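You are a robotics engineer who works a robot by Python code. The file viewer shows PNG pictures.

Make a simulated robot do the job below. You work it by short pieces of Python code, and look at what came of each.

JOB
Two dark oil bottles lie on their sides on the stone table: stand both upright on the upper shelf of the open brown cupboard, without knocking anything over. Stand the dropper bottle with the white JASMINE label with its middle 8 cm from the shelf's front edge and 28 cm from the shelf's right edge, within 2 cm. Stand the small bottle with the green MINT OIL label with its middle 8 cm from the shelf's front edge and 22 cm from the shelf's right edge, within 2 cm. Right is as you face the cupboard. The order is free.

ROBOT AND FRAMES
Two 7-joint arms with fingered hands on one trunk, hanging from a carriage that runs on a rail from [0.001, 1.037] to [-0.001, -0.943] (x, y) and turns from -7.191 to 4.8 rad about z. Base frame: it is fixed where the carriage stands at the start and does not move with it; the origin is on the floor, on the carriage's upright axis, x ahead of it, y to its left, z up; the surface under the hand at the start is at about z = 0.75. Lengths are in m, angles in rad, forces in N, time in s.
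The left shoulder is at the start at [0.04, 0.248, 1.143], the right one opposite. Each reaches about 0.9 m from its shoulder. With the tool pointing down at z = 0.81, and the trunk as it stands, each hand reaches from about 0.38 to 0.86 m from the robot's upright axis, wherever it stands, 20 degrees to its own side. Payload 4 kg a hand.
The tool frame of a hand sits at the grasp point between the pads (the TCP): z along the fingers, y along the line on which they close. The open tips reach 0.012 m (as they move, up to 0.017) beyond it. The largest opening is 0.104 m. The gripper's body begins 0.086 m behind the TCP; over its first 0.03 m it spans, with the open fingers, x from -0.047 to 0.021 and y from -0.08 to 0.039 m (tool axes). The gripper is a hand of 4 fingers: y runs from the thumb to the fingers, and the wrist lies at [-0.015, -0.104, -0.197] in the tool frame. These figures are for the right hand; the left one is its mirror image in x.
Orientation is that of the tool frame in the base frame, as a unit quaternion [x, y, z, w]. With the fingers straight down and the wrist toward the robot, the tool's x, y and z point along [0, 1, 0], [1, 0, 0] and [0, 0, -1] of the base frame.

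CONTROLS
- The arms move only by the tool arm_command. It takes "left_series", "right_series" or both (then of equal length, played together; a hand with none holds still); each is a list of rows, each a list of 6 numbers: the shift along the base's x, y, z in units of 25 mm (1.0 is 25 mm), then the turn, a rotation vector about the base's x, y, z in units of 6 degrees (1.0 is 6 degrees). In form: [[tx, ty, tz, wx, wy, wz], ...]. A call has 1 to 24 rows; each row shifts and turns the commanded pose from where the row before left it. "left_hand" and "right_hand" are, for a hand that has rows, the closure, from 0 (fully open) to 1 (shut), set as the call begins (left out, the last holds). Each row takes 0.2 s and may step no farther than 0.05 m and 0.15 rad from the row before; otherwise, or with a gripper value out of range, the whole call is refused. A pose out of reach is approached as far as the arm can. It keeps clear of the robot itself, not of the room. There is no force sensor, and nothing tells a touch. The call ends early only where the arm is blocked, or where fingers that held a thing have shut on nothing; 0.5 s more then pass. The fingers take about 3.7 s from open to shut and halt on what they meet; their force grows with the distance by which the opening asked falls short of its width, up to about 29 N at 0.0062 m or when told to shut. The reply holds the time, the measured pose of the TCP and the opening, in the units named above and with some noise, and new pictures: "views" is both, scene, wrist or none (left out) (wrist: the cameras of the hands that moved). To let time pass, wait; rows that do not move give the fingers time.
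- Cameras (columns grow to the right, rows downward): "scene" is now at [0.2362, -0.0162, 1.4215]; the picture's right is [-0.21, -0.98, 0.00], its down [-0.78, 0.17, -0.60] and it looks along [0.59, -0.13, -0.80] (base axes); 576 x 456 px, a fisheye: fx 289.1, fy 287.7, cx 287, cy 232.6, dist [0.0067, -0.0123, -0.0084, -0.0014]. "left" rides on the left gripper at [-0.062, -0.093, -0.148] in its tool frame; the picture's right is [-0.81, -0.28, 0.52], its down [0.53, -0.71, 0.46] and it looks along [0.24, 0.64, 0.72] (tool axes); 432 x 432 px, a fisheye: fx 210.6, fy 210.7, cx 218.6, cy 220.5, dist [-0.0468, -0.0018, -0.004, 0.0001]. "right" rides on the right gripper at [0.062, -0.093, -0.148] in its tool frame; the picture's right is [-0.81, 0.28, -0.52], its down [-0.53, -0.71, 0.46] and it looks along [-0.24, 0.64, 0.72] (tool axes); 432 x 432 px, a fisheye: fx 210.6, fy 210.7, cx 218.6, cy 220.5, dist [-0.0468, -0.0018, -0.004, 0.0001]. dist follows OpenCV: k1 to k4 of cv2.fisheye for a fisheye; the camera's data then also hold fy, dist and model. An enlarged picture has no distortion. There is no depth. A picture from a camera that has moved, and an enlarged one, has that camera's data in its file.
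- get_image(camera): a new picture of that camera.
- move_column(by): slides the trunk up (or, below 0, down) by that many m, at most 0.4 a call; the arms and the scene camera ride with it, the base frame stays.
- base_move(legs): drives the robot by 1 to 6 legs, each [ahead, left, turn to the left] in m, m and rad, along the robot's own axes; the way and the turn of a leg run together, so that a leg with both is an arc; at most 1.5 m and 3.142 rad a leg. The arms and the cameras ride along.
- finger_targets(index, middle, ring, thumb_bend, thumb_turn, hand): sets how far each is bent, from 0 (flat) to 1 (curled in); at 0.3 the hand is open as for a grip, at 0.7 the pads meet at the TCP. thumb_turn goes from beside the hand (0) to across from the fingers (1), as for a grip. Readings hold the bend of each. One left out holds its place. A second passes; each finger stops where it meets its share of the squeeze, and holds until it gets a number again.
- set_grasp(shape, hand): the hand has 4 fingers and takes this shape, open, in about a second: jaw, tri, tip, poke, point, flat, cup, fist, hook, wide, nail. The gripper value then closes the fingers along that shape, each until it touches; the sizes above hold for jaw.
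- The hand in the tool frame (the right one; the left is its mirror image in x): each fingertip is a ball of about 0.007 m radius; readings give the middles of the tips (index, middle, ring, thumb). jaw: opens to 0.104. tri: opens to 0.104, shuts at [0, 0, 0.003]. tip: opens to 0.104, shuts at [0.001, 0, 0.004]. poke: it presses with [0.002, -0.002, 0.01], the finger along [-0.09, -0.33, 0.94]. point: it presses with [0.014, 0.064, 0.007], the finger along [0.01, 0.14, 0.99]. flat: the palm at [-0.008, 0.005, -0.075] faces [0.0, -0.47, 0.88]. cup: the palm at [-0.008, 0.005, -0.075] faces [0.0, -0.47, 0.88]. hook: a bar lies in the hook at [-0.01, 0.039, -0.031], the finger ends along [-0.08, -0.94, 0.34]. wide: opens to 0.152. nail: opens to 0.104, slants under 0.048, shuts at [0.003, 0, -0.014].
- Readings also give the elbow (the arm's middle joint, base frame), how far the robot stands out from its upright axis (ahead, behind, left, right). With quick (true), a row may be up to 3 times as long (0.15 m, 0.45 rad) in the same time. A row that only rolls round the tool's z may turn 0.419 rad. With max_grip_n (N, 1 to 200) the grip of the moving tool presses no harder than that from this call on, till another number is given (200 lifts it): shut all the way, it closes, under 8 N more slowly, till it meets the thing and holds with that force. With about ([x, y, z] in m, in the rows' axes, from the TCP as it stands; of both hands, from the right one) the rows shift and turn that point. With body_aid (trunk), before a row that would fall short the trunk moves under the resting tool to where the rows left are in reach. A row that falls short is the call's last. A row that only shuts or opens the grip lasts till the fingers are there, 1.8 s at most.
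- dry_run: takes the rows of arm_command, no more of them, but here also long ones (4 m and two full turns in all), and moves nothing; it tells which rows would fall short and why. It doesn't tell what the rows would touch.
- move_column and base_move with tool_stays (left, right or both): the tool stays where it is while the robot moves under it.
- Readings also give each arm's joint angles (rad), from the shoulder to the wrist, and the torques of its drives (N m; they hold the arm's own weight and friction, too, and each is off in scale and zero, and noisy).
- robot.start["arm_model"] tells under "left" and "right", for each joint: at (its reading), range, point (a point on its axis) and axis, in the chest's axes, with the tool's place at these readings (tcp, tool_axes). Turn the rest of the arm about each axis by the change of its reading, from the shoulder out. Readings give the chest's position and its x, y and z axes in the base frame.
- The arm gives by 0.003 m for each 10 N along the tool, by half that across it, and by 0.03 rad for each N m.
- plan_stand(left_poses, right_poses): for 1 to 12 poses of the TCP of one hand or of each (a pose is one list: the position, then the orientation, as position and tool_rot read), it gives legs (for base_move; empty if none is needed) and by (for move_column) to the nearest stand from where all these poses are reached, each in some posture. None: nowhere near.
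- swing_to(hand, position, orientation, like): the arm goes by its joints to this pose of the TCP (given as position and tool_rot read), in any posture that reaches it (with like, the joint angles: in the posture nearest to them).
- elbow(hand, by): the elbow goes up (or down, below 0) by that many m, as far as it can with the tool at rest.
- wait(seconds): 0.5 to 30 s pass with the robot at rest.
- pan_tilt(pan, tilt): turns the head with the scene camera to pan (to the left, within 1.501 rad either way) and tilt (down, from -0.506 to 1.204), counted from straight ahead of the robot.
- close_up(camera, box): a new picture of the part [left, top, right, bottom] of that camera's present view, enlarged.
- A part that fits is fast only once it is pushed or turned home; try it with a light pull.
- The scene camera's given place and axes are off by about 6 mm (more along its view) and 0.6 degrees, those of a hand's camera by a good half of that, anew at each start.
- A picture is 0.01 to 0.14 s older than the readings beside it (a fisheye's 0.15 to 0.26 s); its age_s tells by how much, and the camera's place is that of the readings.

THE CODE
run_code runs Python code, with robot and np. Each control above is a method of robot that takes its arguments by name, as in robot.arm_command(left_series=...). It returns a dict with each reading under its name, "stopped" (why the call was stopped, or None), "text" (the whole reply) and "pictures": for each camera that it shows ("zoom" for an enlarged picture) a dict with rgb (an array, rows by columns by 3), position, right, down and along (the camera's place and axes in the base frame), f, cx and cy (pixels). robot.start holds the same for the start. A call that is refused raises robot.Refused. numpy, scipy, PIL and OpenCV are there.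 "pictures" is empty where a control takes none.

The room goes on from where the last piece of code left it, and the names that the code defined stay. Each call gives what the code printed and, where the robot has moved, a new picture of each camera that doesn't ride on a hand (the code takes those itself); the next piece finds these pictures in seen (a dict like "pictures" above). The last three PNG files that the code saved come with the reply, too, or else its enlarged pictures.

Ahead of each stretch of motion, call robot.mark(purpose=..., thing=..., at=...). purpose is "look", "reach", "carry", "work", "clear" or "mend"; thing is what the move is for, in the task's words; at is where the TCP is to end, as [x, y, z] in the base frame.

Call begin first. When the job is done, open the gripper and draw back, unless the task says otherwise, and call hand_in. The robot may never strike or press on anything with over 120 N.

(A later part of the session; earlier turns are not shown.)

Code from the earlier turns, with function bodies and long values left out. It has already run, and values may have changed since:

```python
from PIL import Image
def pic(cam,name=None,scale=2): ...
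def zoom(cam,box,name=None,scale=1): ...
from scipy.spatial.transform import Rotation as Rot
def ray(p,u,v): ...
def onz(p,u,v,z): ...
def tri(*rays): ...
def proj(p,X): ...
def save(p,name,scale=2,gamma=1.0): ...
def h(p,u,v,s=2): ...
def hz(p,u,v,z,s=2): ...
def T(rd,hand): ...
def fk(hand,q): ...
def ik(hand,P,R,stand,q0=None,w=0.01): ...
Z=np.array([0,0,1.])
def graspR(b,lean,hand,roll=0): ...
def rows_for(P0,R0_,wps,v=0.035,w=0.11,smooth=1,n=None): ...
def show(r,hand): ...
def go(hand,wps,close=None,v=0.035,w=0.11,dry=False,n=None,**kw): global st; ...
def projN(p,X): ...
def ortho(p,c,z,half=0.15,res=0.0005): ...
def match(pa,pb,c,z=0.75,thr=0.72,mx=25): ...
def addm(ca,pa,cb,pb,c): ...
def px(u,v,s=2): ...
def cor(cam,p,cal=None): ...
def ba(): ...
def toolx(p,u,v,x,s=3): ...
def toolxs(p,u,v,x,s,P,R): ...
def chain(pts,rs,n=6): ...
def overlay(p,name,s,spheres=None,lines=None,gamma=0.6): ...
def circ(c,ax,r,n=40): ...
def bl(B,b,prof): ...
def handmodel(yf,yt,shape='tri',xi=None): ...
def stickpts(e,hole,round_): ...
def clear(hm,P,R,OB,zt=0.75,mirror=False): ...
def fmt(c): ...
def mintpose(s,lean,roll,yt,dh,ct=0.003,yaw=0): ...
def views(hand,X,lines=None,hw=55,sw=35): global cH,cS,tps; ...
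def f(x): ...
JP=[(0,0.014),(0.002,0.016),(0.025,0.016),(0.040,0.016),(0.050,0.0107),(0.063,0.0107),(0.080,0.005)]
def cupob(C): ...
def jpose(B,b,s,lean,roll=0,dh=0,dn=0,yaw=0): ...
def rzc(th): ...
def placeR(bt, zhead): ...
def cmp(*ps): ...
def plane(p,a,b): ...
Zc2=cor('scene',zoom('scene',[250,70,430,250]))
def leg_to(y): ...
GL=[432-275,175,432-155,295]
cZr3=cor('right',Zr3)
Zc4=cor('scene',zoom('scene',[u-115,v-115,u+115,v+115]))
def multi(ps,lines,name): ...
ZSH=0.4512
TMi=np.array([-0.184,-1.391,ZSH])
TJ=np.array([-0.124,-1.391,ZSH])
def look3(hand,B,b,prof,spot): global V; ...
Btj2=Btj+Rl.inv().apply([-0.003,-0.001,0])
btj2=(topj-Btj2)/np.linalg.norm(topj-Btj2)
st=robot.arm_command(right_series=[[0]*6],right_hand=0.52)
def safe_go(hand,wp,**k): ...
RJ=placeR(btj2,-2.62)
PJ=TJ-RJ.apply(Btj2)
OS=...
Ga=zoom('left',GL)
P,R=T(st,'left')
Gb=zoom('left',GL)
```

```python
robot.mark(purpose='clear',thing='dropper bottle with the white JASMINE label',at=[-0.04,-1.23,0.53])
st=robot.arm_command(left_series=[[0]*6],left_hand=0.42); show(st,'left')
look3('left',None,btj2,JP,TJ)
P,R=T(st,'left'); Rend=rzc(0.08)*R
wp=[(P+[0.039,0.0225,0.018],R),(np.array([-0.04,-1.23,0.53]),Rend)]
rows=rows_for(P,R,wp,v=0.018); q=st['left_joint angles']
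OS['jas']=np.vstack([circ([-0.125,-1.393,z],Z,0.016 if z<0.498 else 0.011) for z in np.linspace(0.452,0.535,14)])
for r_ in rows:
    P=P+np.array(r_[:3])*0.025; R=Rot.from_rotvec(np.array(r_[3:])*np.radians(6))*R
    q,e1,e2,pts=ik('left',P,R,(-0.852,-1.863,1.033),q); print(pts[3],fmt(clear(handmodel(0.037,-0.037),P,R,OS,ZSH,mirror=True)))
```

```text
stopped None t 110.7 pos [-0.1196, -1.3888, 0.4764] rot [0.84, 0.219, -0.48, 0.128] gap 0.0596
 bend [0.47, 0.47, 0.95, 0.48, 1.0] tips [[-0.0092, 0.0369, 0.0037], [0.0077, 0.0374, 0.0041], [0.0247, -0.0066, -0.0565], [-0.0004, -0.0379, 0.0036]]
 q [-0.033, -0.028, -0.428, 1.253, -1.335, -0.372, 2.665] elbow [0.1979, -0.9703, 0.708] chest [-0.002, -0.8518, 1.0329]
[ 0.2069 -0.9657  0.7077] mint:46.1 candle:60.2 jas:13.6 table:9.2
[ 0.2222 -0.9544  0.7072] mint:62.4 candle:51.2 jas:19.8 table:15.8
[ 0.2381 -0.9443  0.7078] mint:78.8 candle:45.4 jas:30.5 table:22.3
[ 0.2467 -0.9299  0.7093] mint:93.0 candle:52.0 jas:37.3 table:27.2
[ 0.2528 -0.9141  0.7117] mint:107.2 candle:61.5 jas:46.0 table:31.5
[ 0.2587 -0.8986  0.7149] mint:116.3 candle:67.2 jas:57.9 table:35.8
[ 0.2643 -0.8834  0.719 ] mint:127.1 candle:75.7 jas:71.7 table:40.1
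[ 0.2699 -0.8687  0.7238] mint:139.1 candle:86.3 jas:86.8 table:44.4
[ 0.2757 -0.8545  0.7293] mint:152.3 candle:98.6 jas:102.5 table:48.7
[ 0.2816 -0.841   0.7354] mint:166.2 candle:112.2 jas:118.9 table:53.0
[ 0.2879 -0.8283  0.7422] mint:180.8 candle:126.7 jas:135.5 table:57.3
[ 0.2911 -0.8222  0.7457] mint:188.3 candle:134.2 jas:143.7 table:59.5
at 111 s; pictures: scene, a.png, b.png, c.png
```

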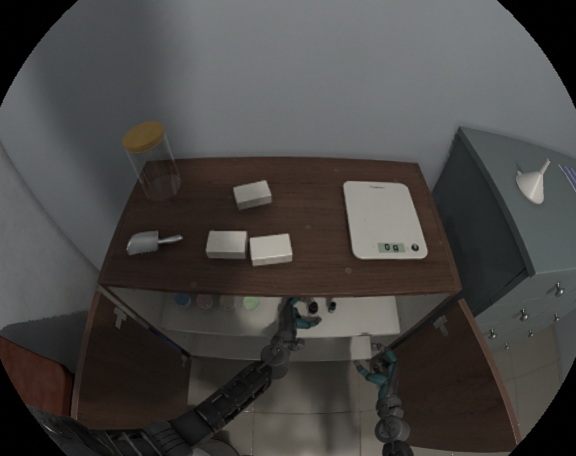

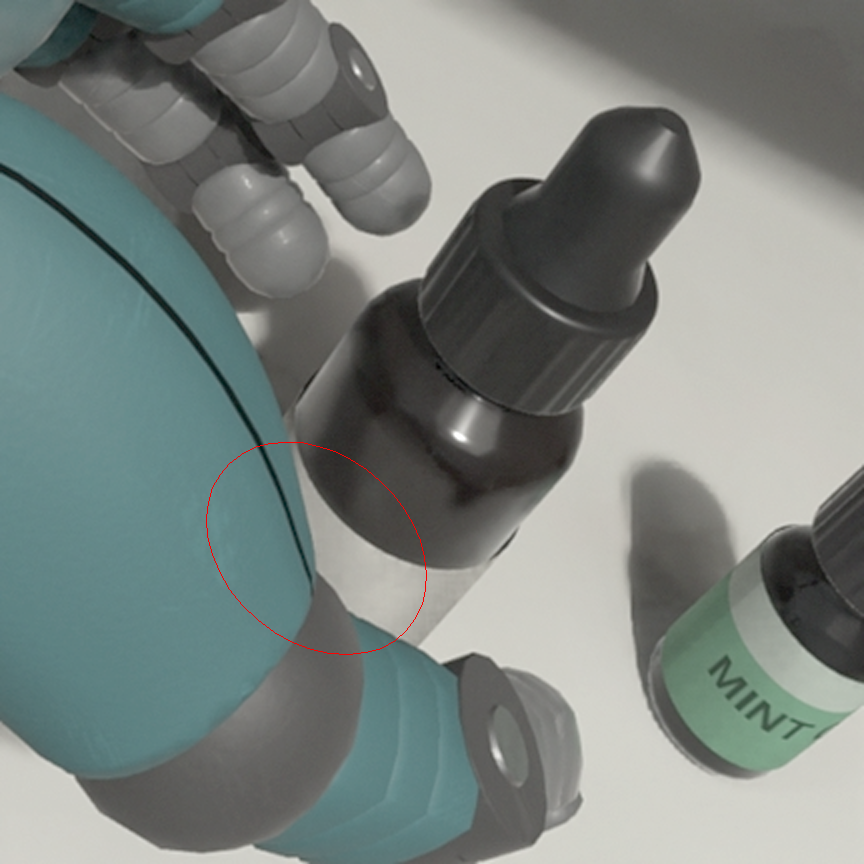

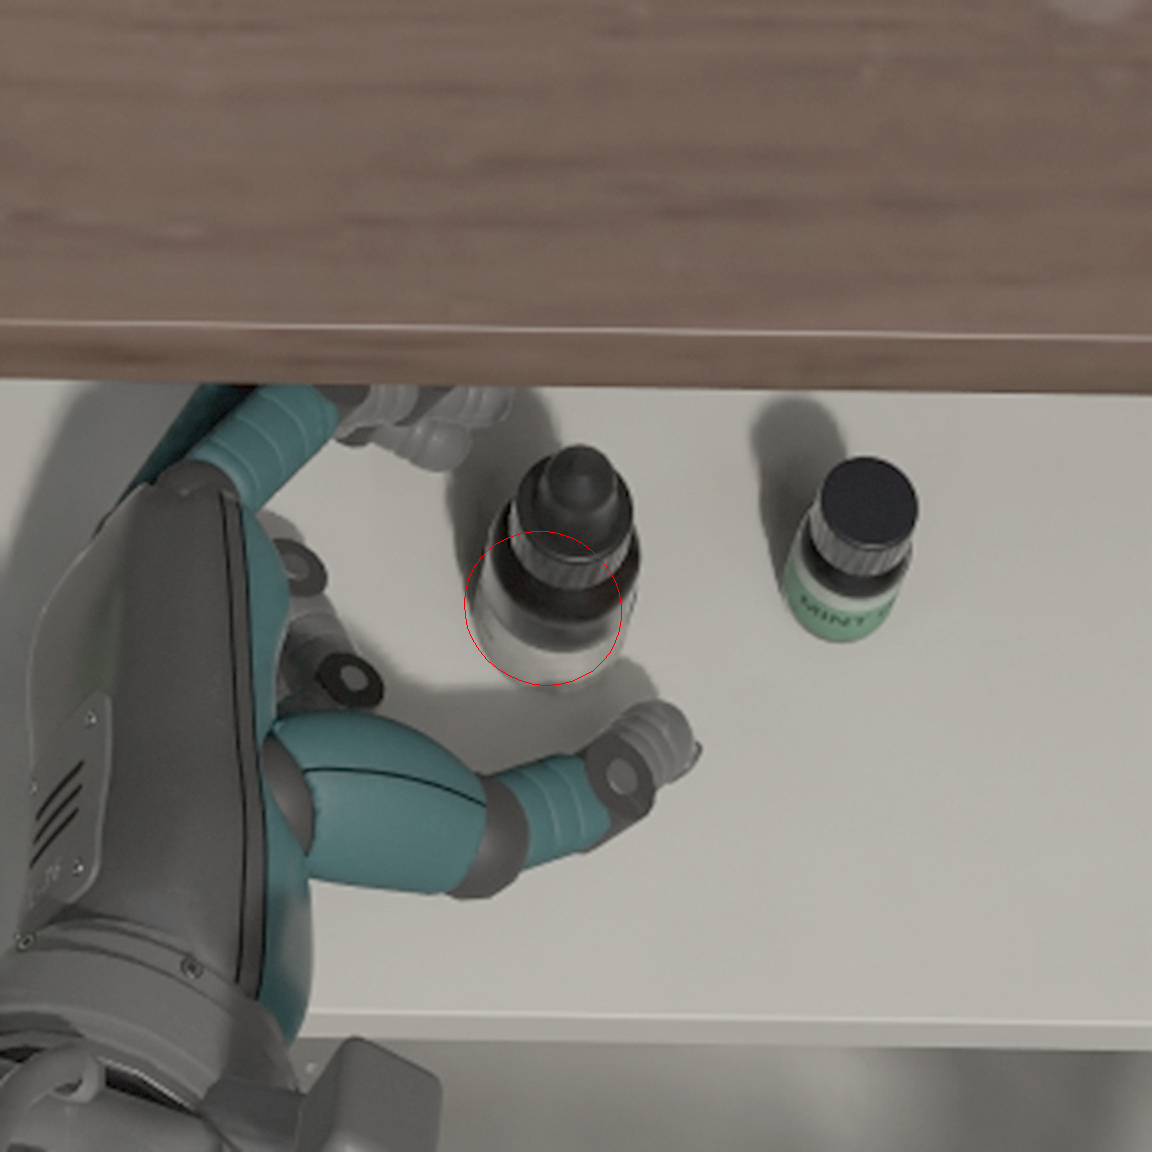

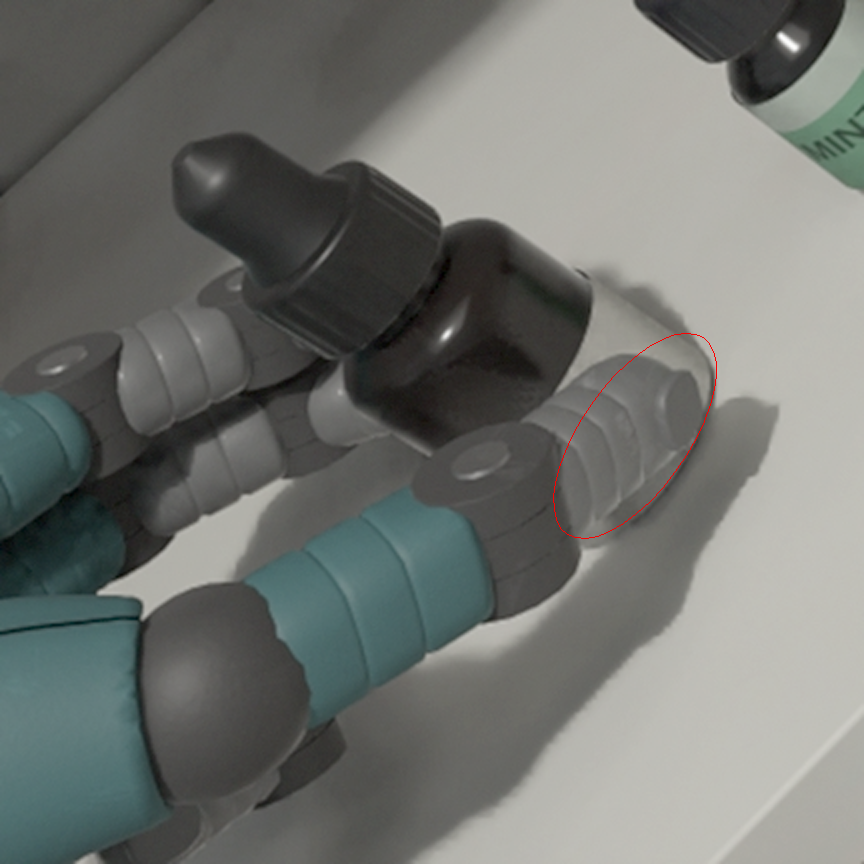

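```python
P,R=T(st,'left')
robot.mark(purpose='clear',thing='dropper bottle with the white JASMINE label',at=[-0.055,-1.23,0.53])
safe_go('left',[(P+[0.036,0.022,0.018],rzc(0.04)*R),(np.array([-0.055,-1.23,0.53]),rzc(0.14)*R)],v=0.018)
u,v=proj(pic('scene'),[-0.23,-1.36,0.46]); F=cor('scene',zoom('scene',[u-62,v-62,u+62,v+62]))
Lf=[circ(TMi,Z,0.02),circ(TJ,Z,0.02),np.array([[0.1,-1.311,ZSH],[-0.404,-1.311,ZSH],[-0.404,-1.45,ZSH]])]
overlay(F,'a.png',2,None,Lf)
u,v=proj(pic('left'),[-0.14,-1.39,0.49]); FL=cor('left',zoom('left',[u-50,v-50,u+50,v+50])); overlay(FL,'b.png',2,None,Lf[:2])
u,v=proj(pic('right'),[-0.15,-1.39,0.49]); FR=cor('right',zoom('right',[u-50,v-50,u+50,v+50])); overlay(FR,'c.png',2,None,Lf)
```

```text
stopped None t 113.6 pos [-0.0549, -1.2292, 0.5294] rot [0.822, 0.276, -0.47, 0.164] gap 0.0601
 bend [0.47, 0.47, 0.95, 0.48, 1.0] tips [[-0.0092, 0.0369, 0.0037], [0.0077, 0.0374, 0.0041], [0.0247, -0.0066, -0.0565], [-0.0004, -0.0379, 0.0036]]
 q [-0.45, 0.206, -0.663, 1.796, -1.368, -0.777, 2.74] elbow [0.305, -0.8615, 0.7334] chest [-0.0022, -0.8517, 1.033]
 err [ 0.0001  0.0008 -0.0006] [-0.3395 -0.0638  0.0505]
at 114 s; pictures: scene, a.png, b.png, c.png
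```

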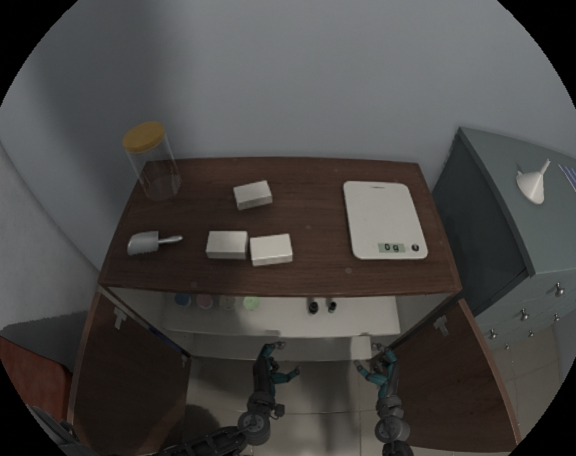

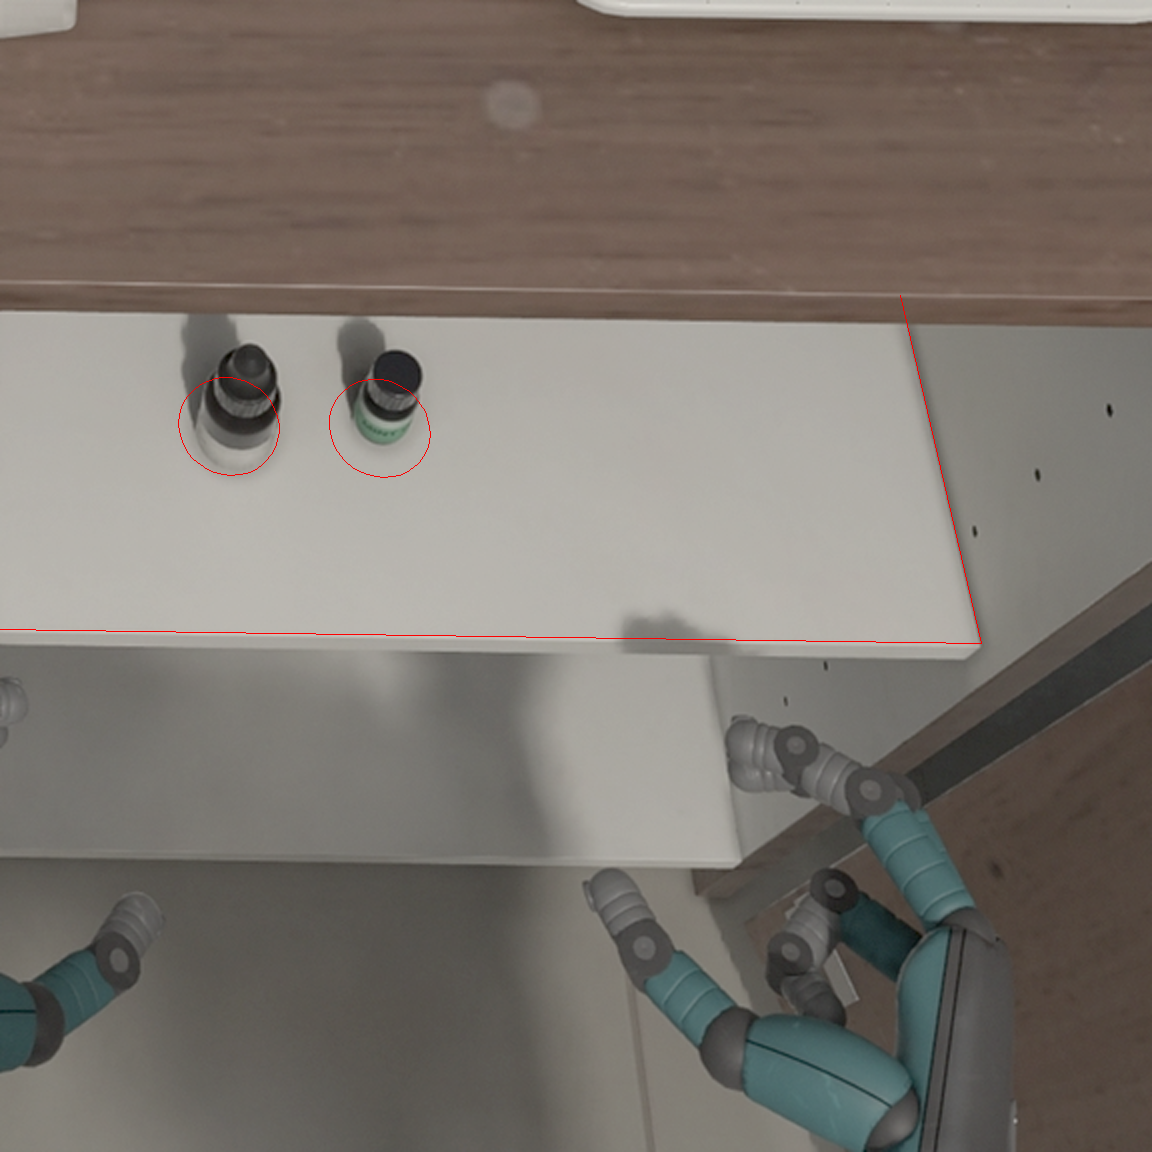

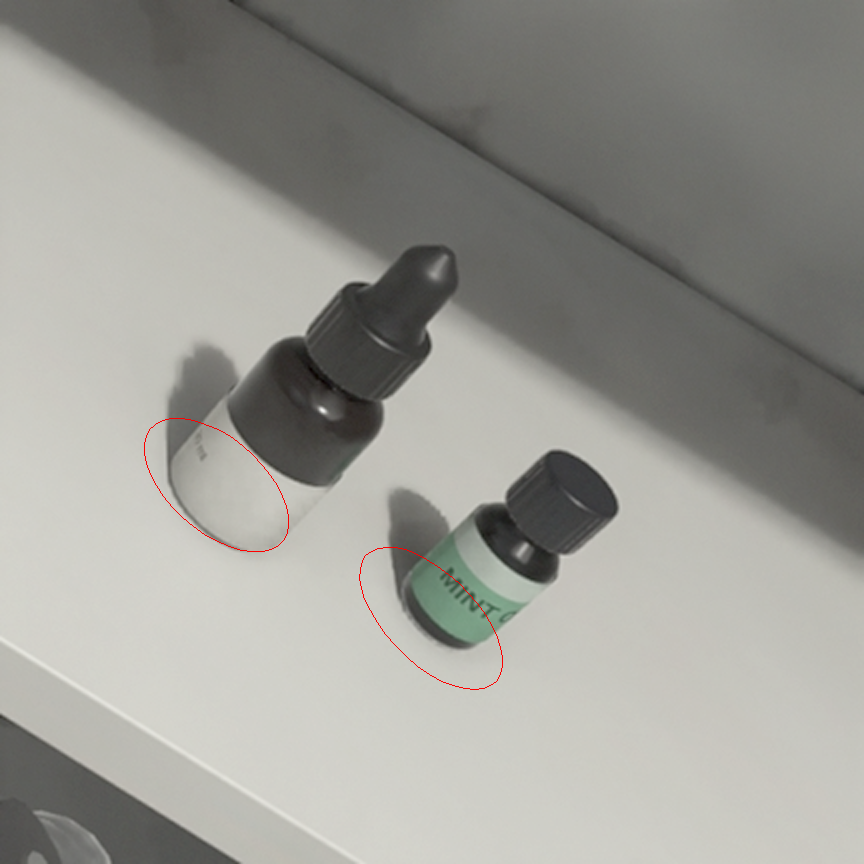

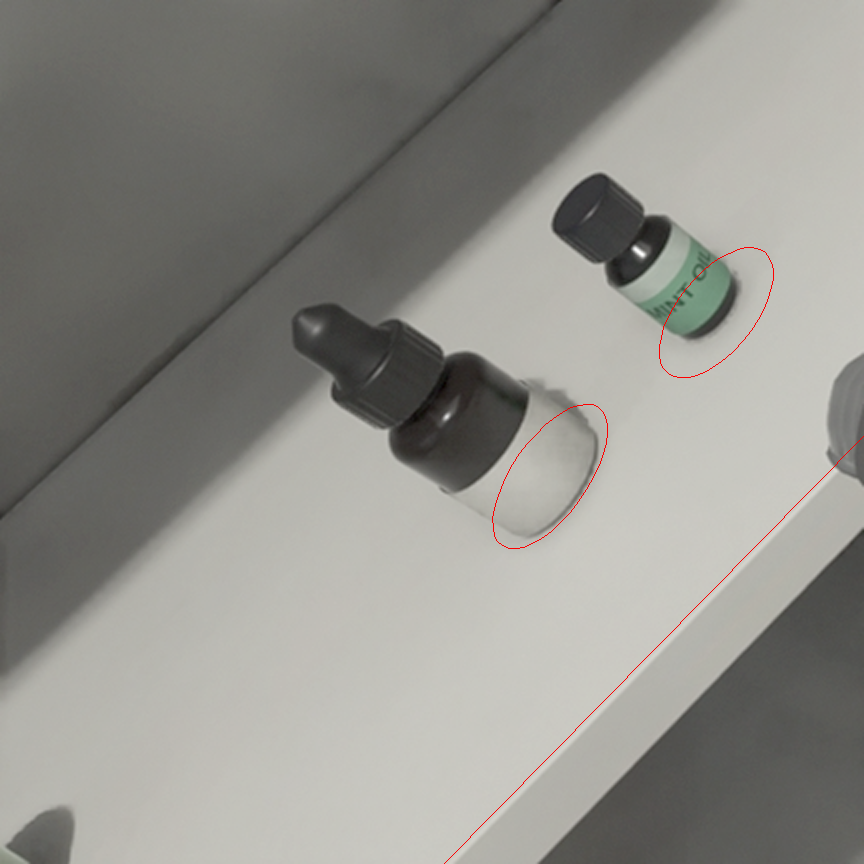

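```python
for nm,rs in (('mint',[h(F,398,372),h(FL,585,485),h(FR,580,204)]),('jasmine',[h(F,251,358),h(FL,445,252),h(FR,299,314)])):
    x,e=tri(*rs); print(nm,x,e,'front',round(-1.311-x[1],4),'right',round(x[0]+0.404,4))
print(st['left_joint torques'])
Zd=cor('scene',zoom('scene',[40,345,150,455])); save(Zd,'a.png',2,0.5)
now=pic('scene')['rgb']
Image.fromarray((255*(now[270:456,0:200]/255.)**0.5).astype(np.uint8)).resize((1000,930),Image.LANCZOS).save('b.png')
print('door corner',tri(h(Zc2,51,619),h(cZr3,373,714)), hz(Zc2,51,619,0.795),hz(Zc2,69,620,0.795))
```

```text
mint [-0.1847 -1.3926  0.5021] [0.0013 0.0016 0.0015] front 0.0816 right 0.2193
jasmine [-0.1259 -1.386   0.5337] [0.0003 0.0004 0.0003] front 0.075 right 0.2781
[1.25, -1.24, -3.19, 8.89, -0.47, 0.17, 0.09]
door corner (array([ 0.3745, -0.8748,  0.8053]), array([0.004, 0.004])) [ 0.3764 -0.8846  0.795 ] [ 0.3615 -0.8843  0.795 ]
at 114 s; pictures: a.png, b.png
```

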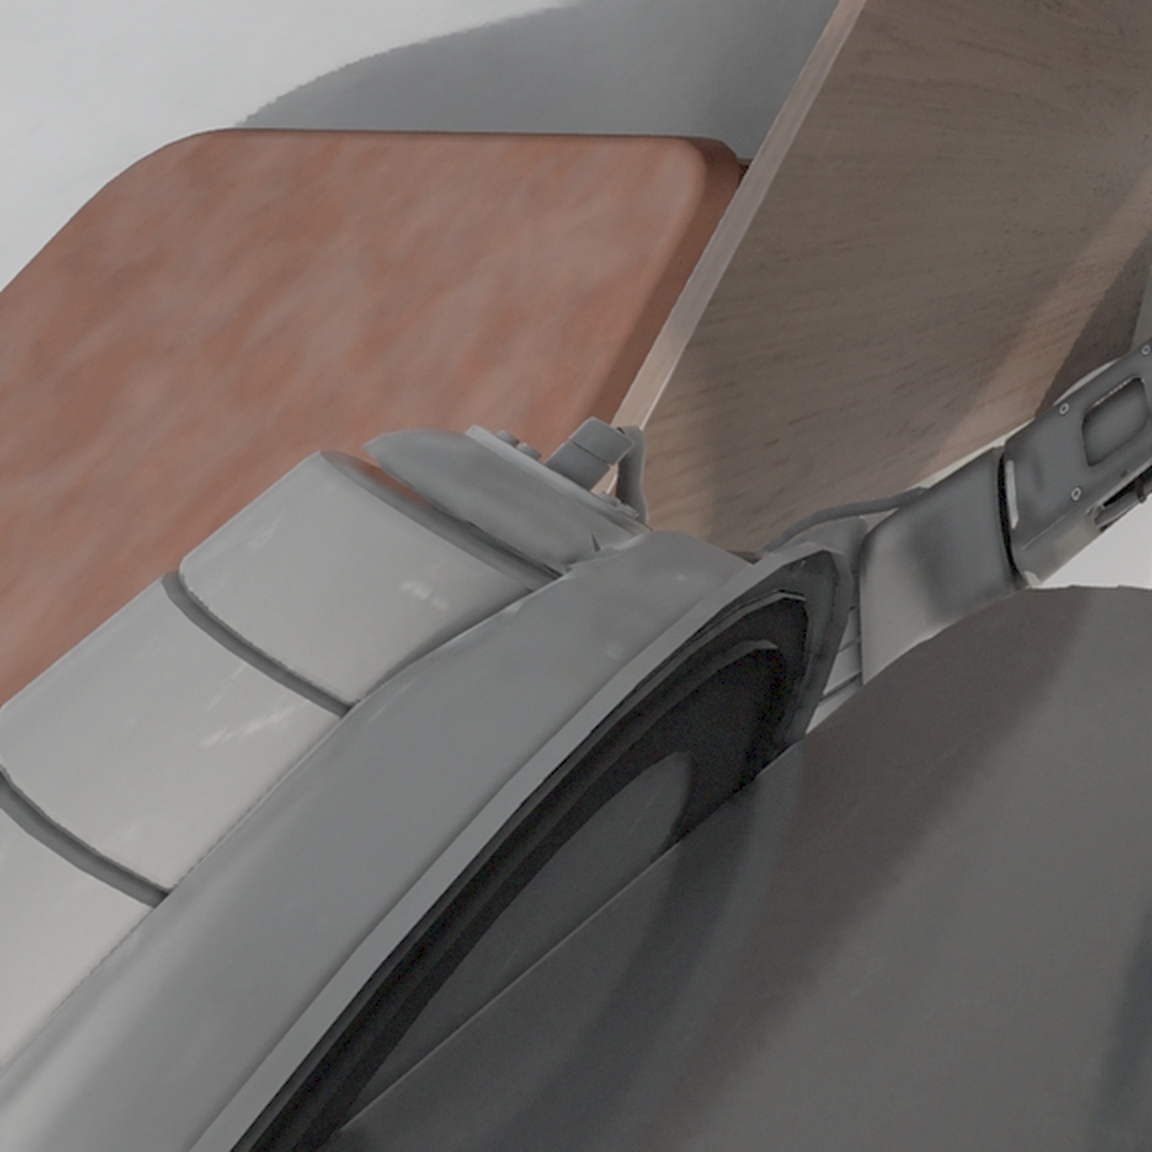

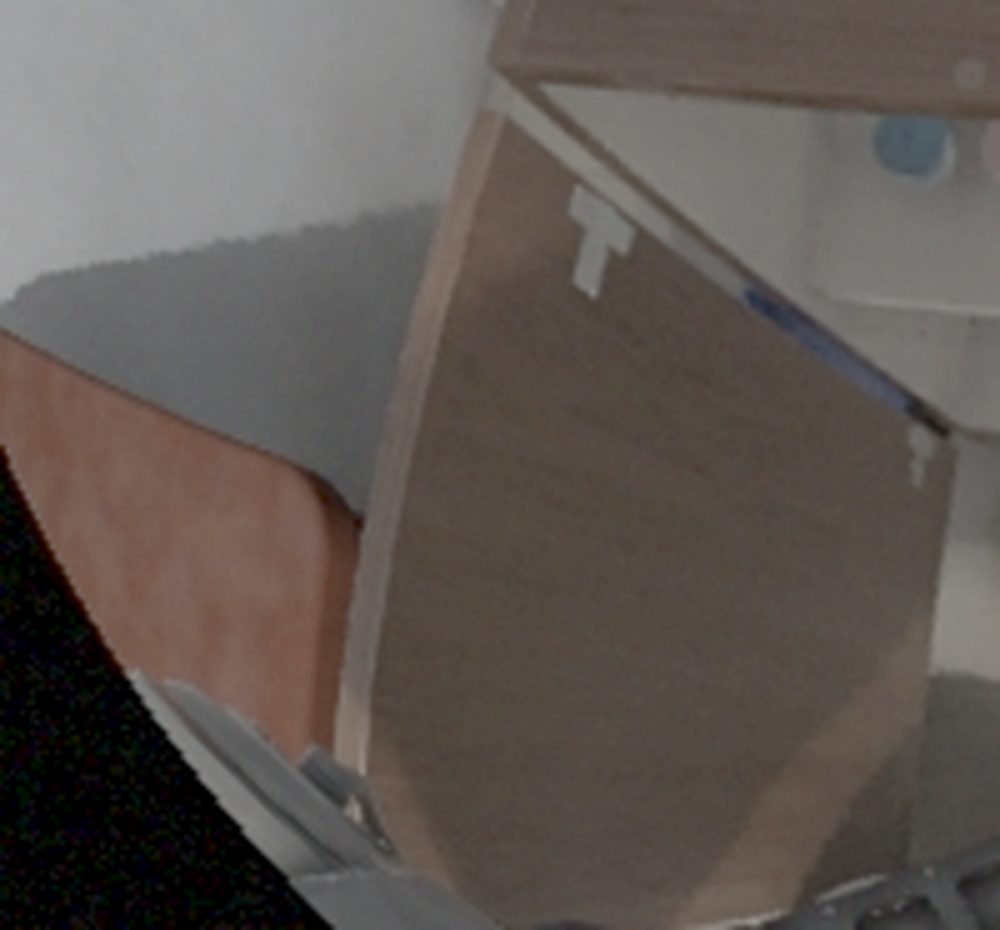

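```python
def ang(a,b): d=b-a; return a,b,round(float(np.degrees(np.arctan2(d[0],d[1]))),1)
Sn=cor('scene',pic('scene'))
print('now',ang(onz(Sn,505/5,270+115/5,0.795),hz(Zd,640,425,0.795)))
print('now2',ang(hz(Zd,864,0,0.795),hz(Zd,640,425,0.795)))
print('before (same stand, by eye)',onz(Sn,79,410,0.795),onz(Sn,73.5,410,0.795))
print('Zc4',ang(hz(Zc4,115,373,0.795),hz(Zc4,0,660,0.795)))
print('Zc2',ang(hz(Zc2,129,416,0.795),hz(Zc2,69,620,0.795)))
```

```text
now (array([ 0.3579, -1.2767,  0.795 ]), array([ 0.3727, -0.9733,  0.795 ]), 2.8)
now2 (array([ 0.3639, -1.1786,  0.795 ]), array([ 0.3727, -0.9733,  0.795 ]), 2.5)
before (same stand, by eye) [ 0.355  -1.0116  0.795 ] [ 0.3704 -1.0065  0.795 ]
Zc4 (array([ 0.3507, -1.2845,  0.795 ]), array([ 0.3538, -1.0057,  0.795 ]), 0.6)
Zc2 (array([ 0.3603, -1.2832,  0.795 ]), array([ 0.3615, -0.8843,  0.795 ]), 0.2)
at 114 s; pictures: none, as the robot has not moved
```

```python
robot.mark(purpose='clear',thing='open brown cupboard',at=[-0.055,-1.15,0.53])
st=robot.base_move(legs=[leg_to(-0.77)]); show(st,'left'); print(st['robot x, y, heading'])
Sn=cor('scene',pic('scene'))
overlay(Sn,'a.png',2,None,[np.array([[0.3579+np.tan(np.radians(2.8))*t,-1.2767+t,0.795] for t in np.linspace(0,0.39,10)])])
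u,v=proj(Sn,[-0.23,-1.36,0.47]); F=cor('scene',zoom('scene',[u-62,v-62,u+62,v+62])); overlay(F,'b.png',2,None,Lf)
```

```text
stopped None t 115.0 pos [-0.0544, -1.1473, 0.5303] rot [0.822, 0.276, -0.469, 0.164] gap 0.0601
 bend [0.47, 0.47, 0.95, 0.48, 1.0] tips [[-0.0092, 0.0369, 0.0037], [0.0077, 0.0374, 0.0041], [0.0247, -0.0066, -0.0565], [-0.0004, -0.0379, 0.0036]]
 q [-0.45, 0.206, -0.663, 1.796, -1.368, -0.777, 2.74] elbow [0.3087, -0.7838, 0.7321] chest [-0.002, -0.7702, 1.0325]
[-0.0008, -0.7727, -1.859]
at 115 s; pictures: scene, a.png, b.png
```

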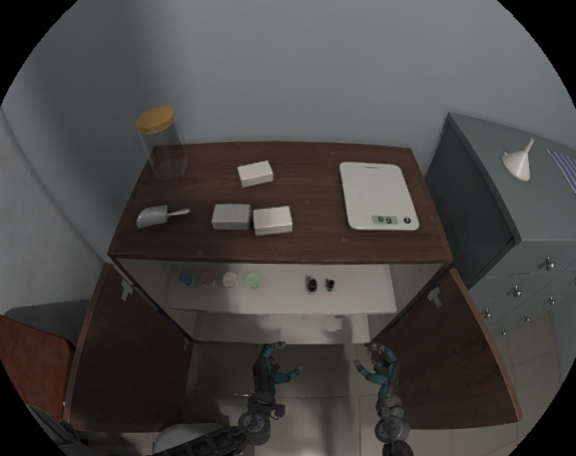

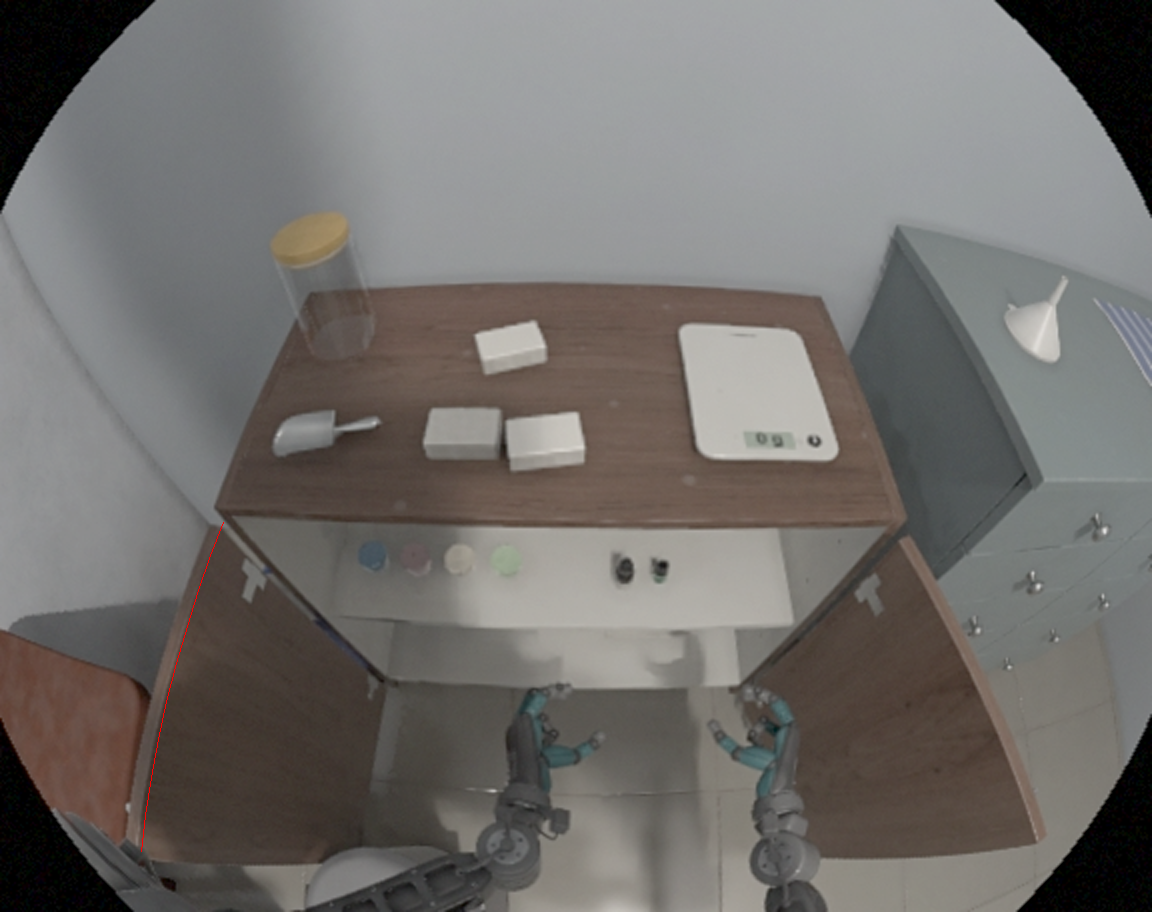

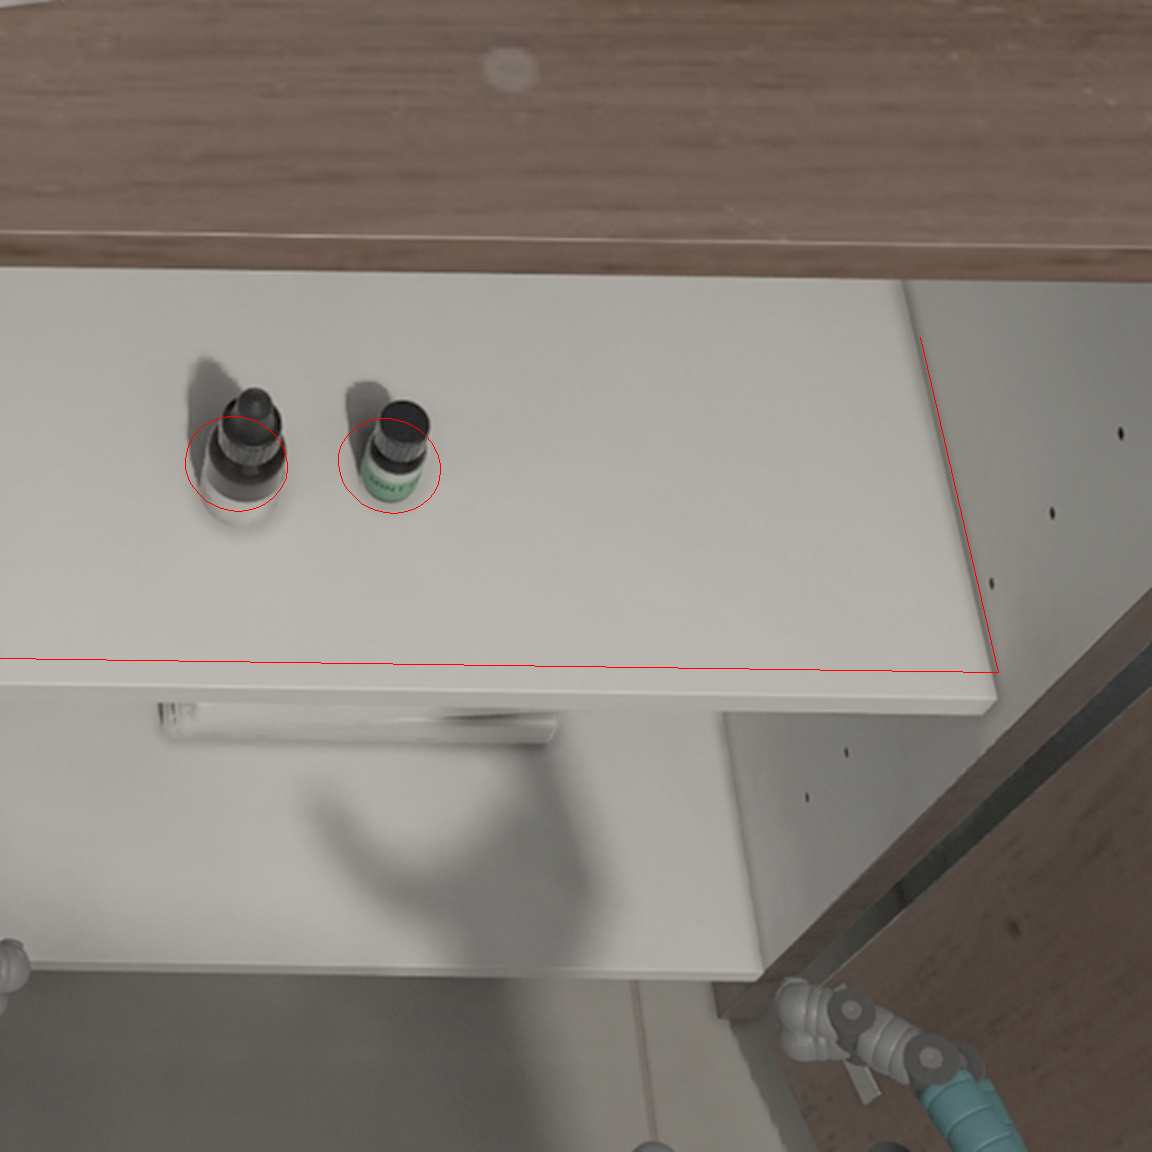

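Request:
hand_in()

```text
Handed in.
```

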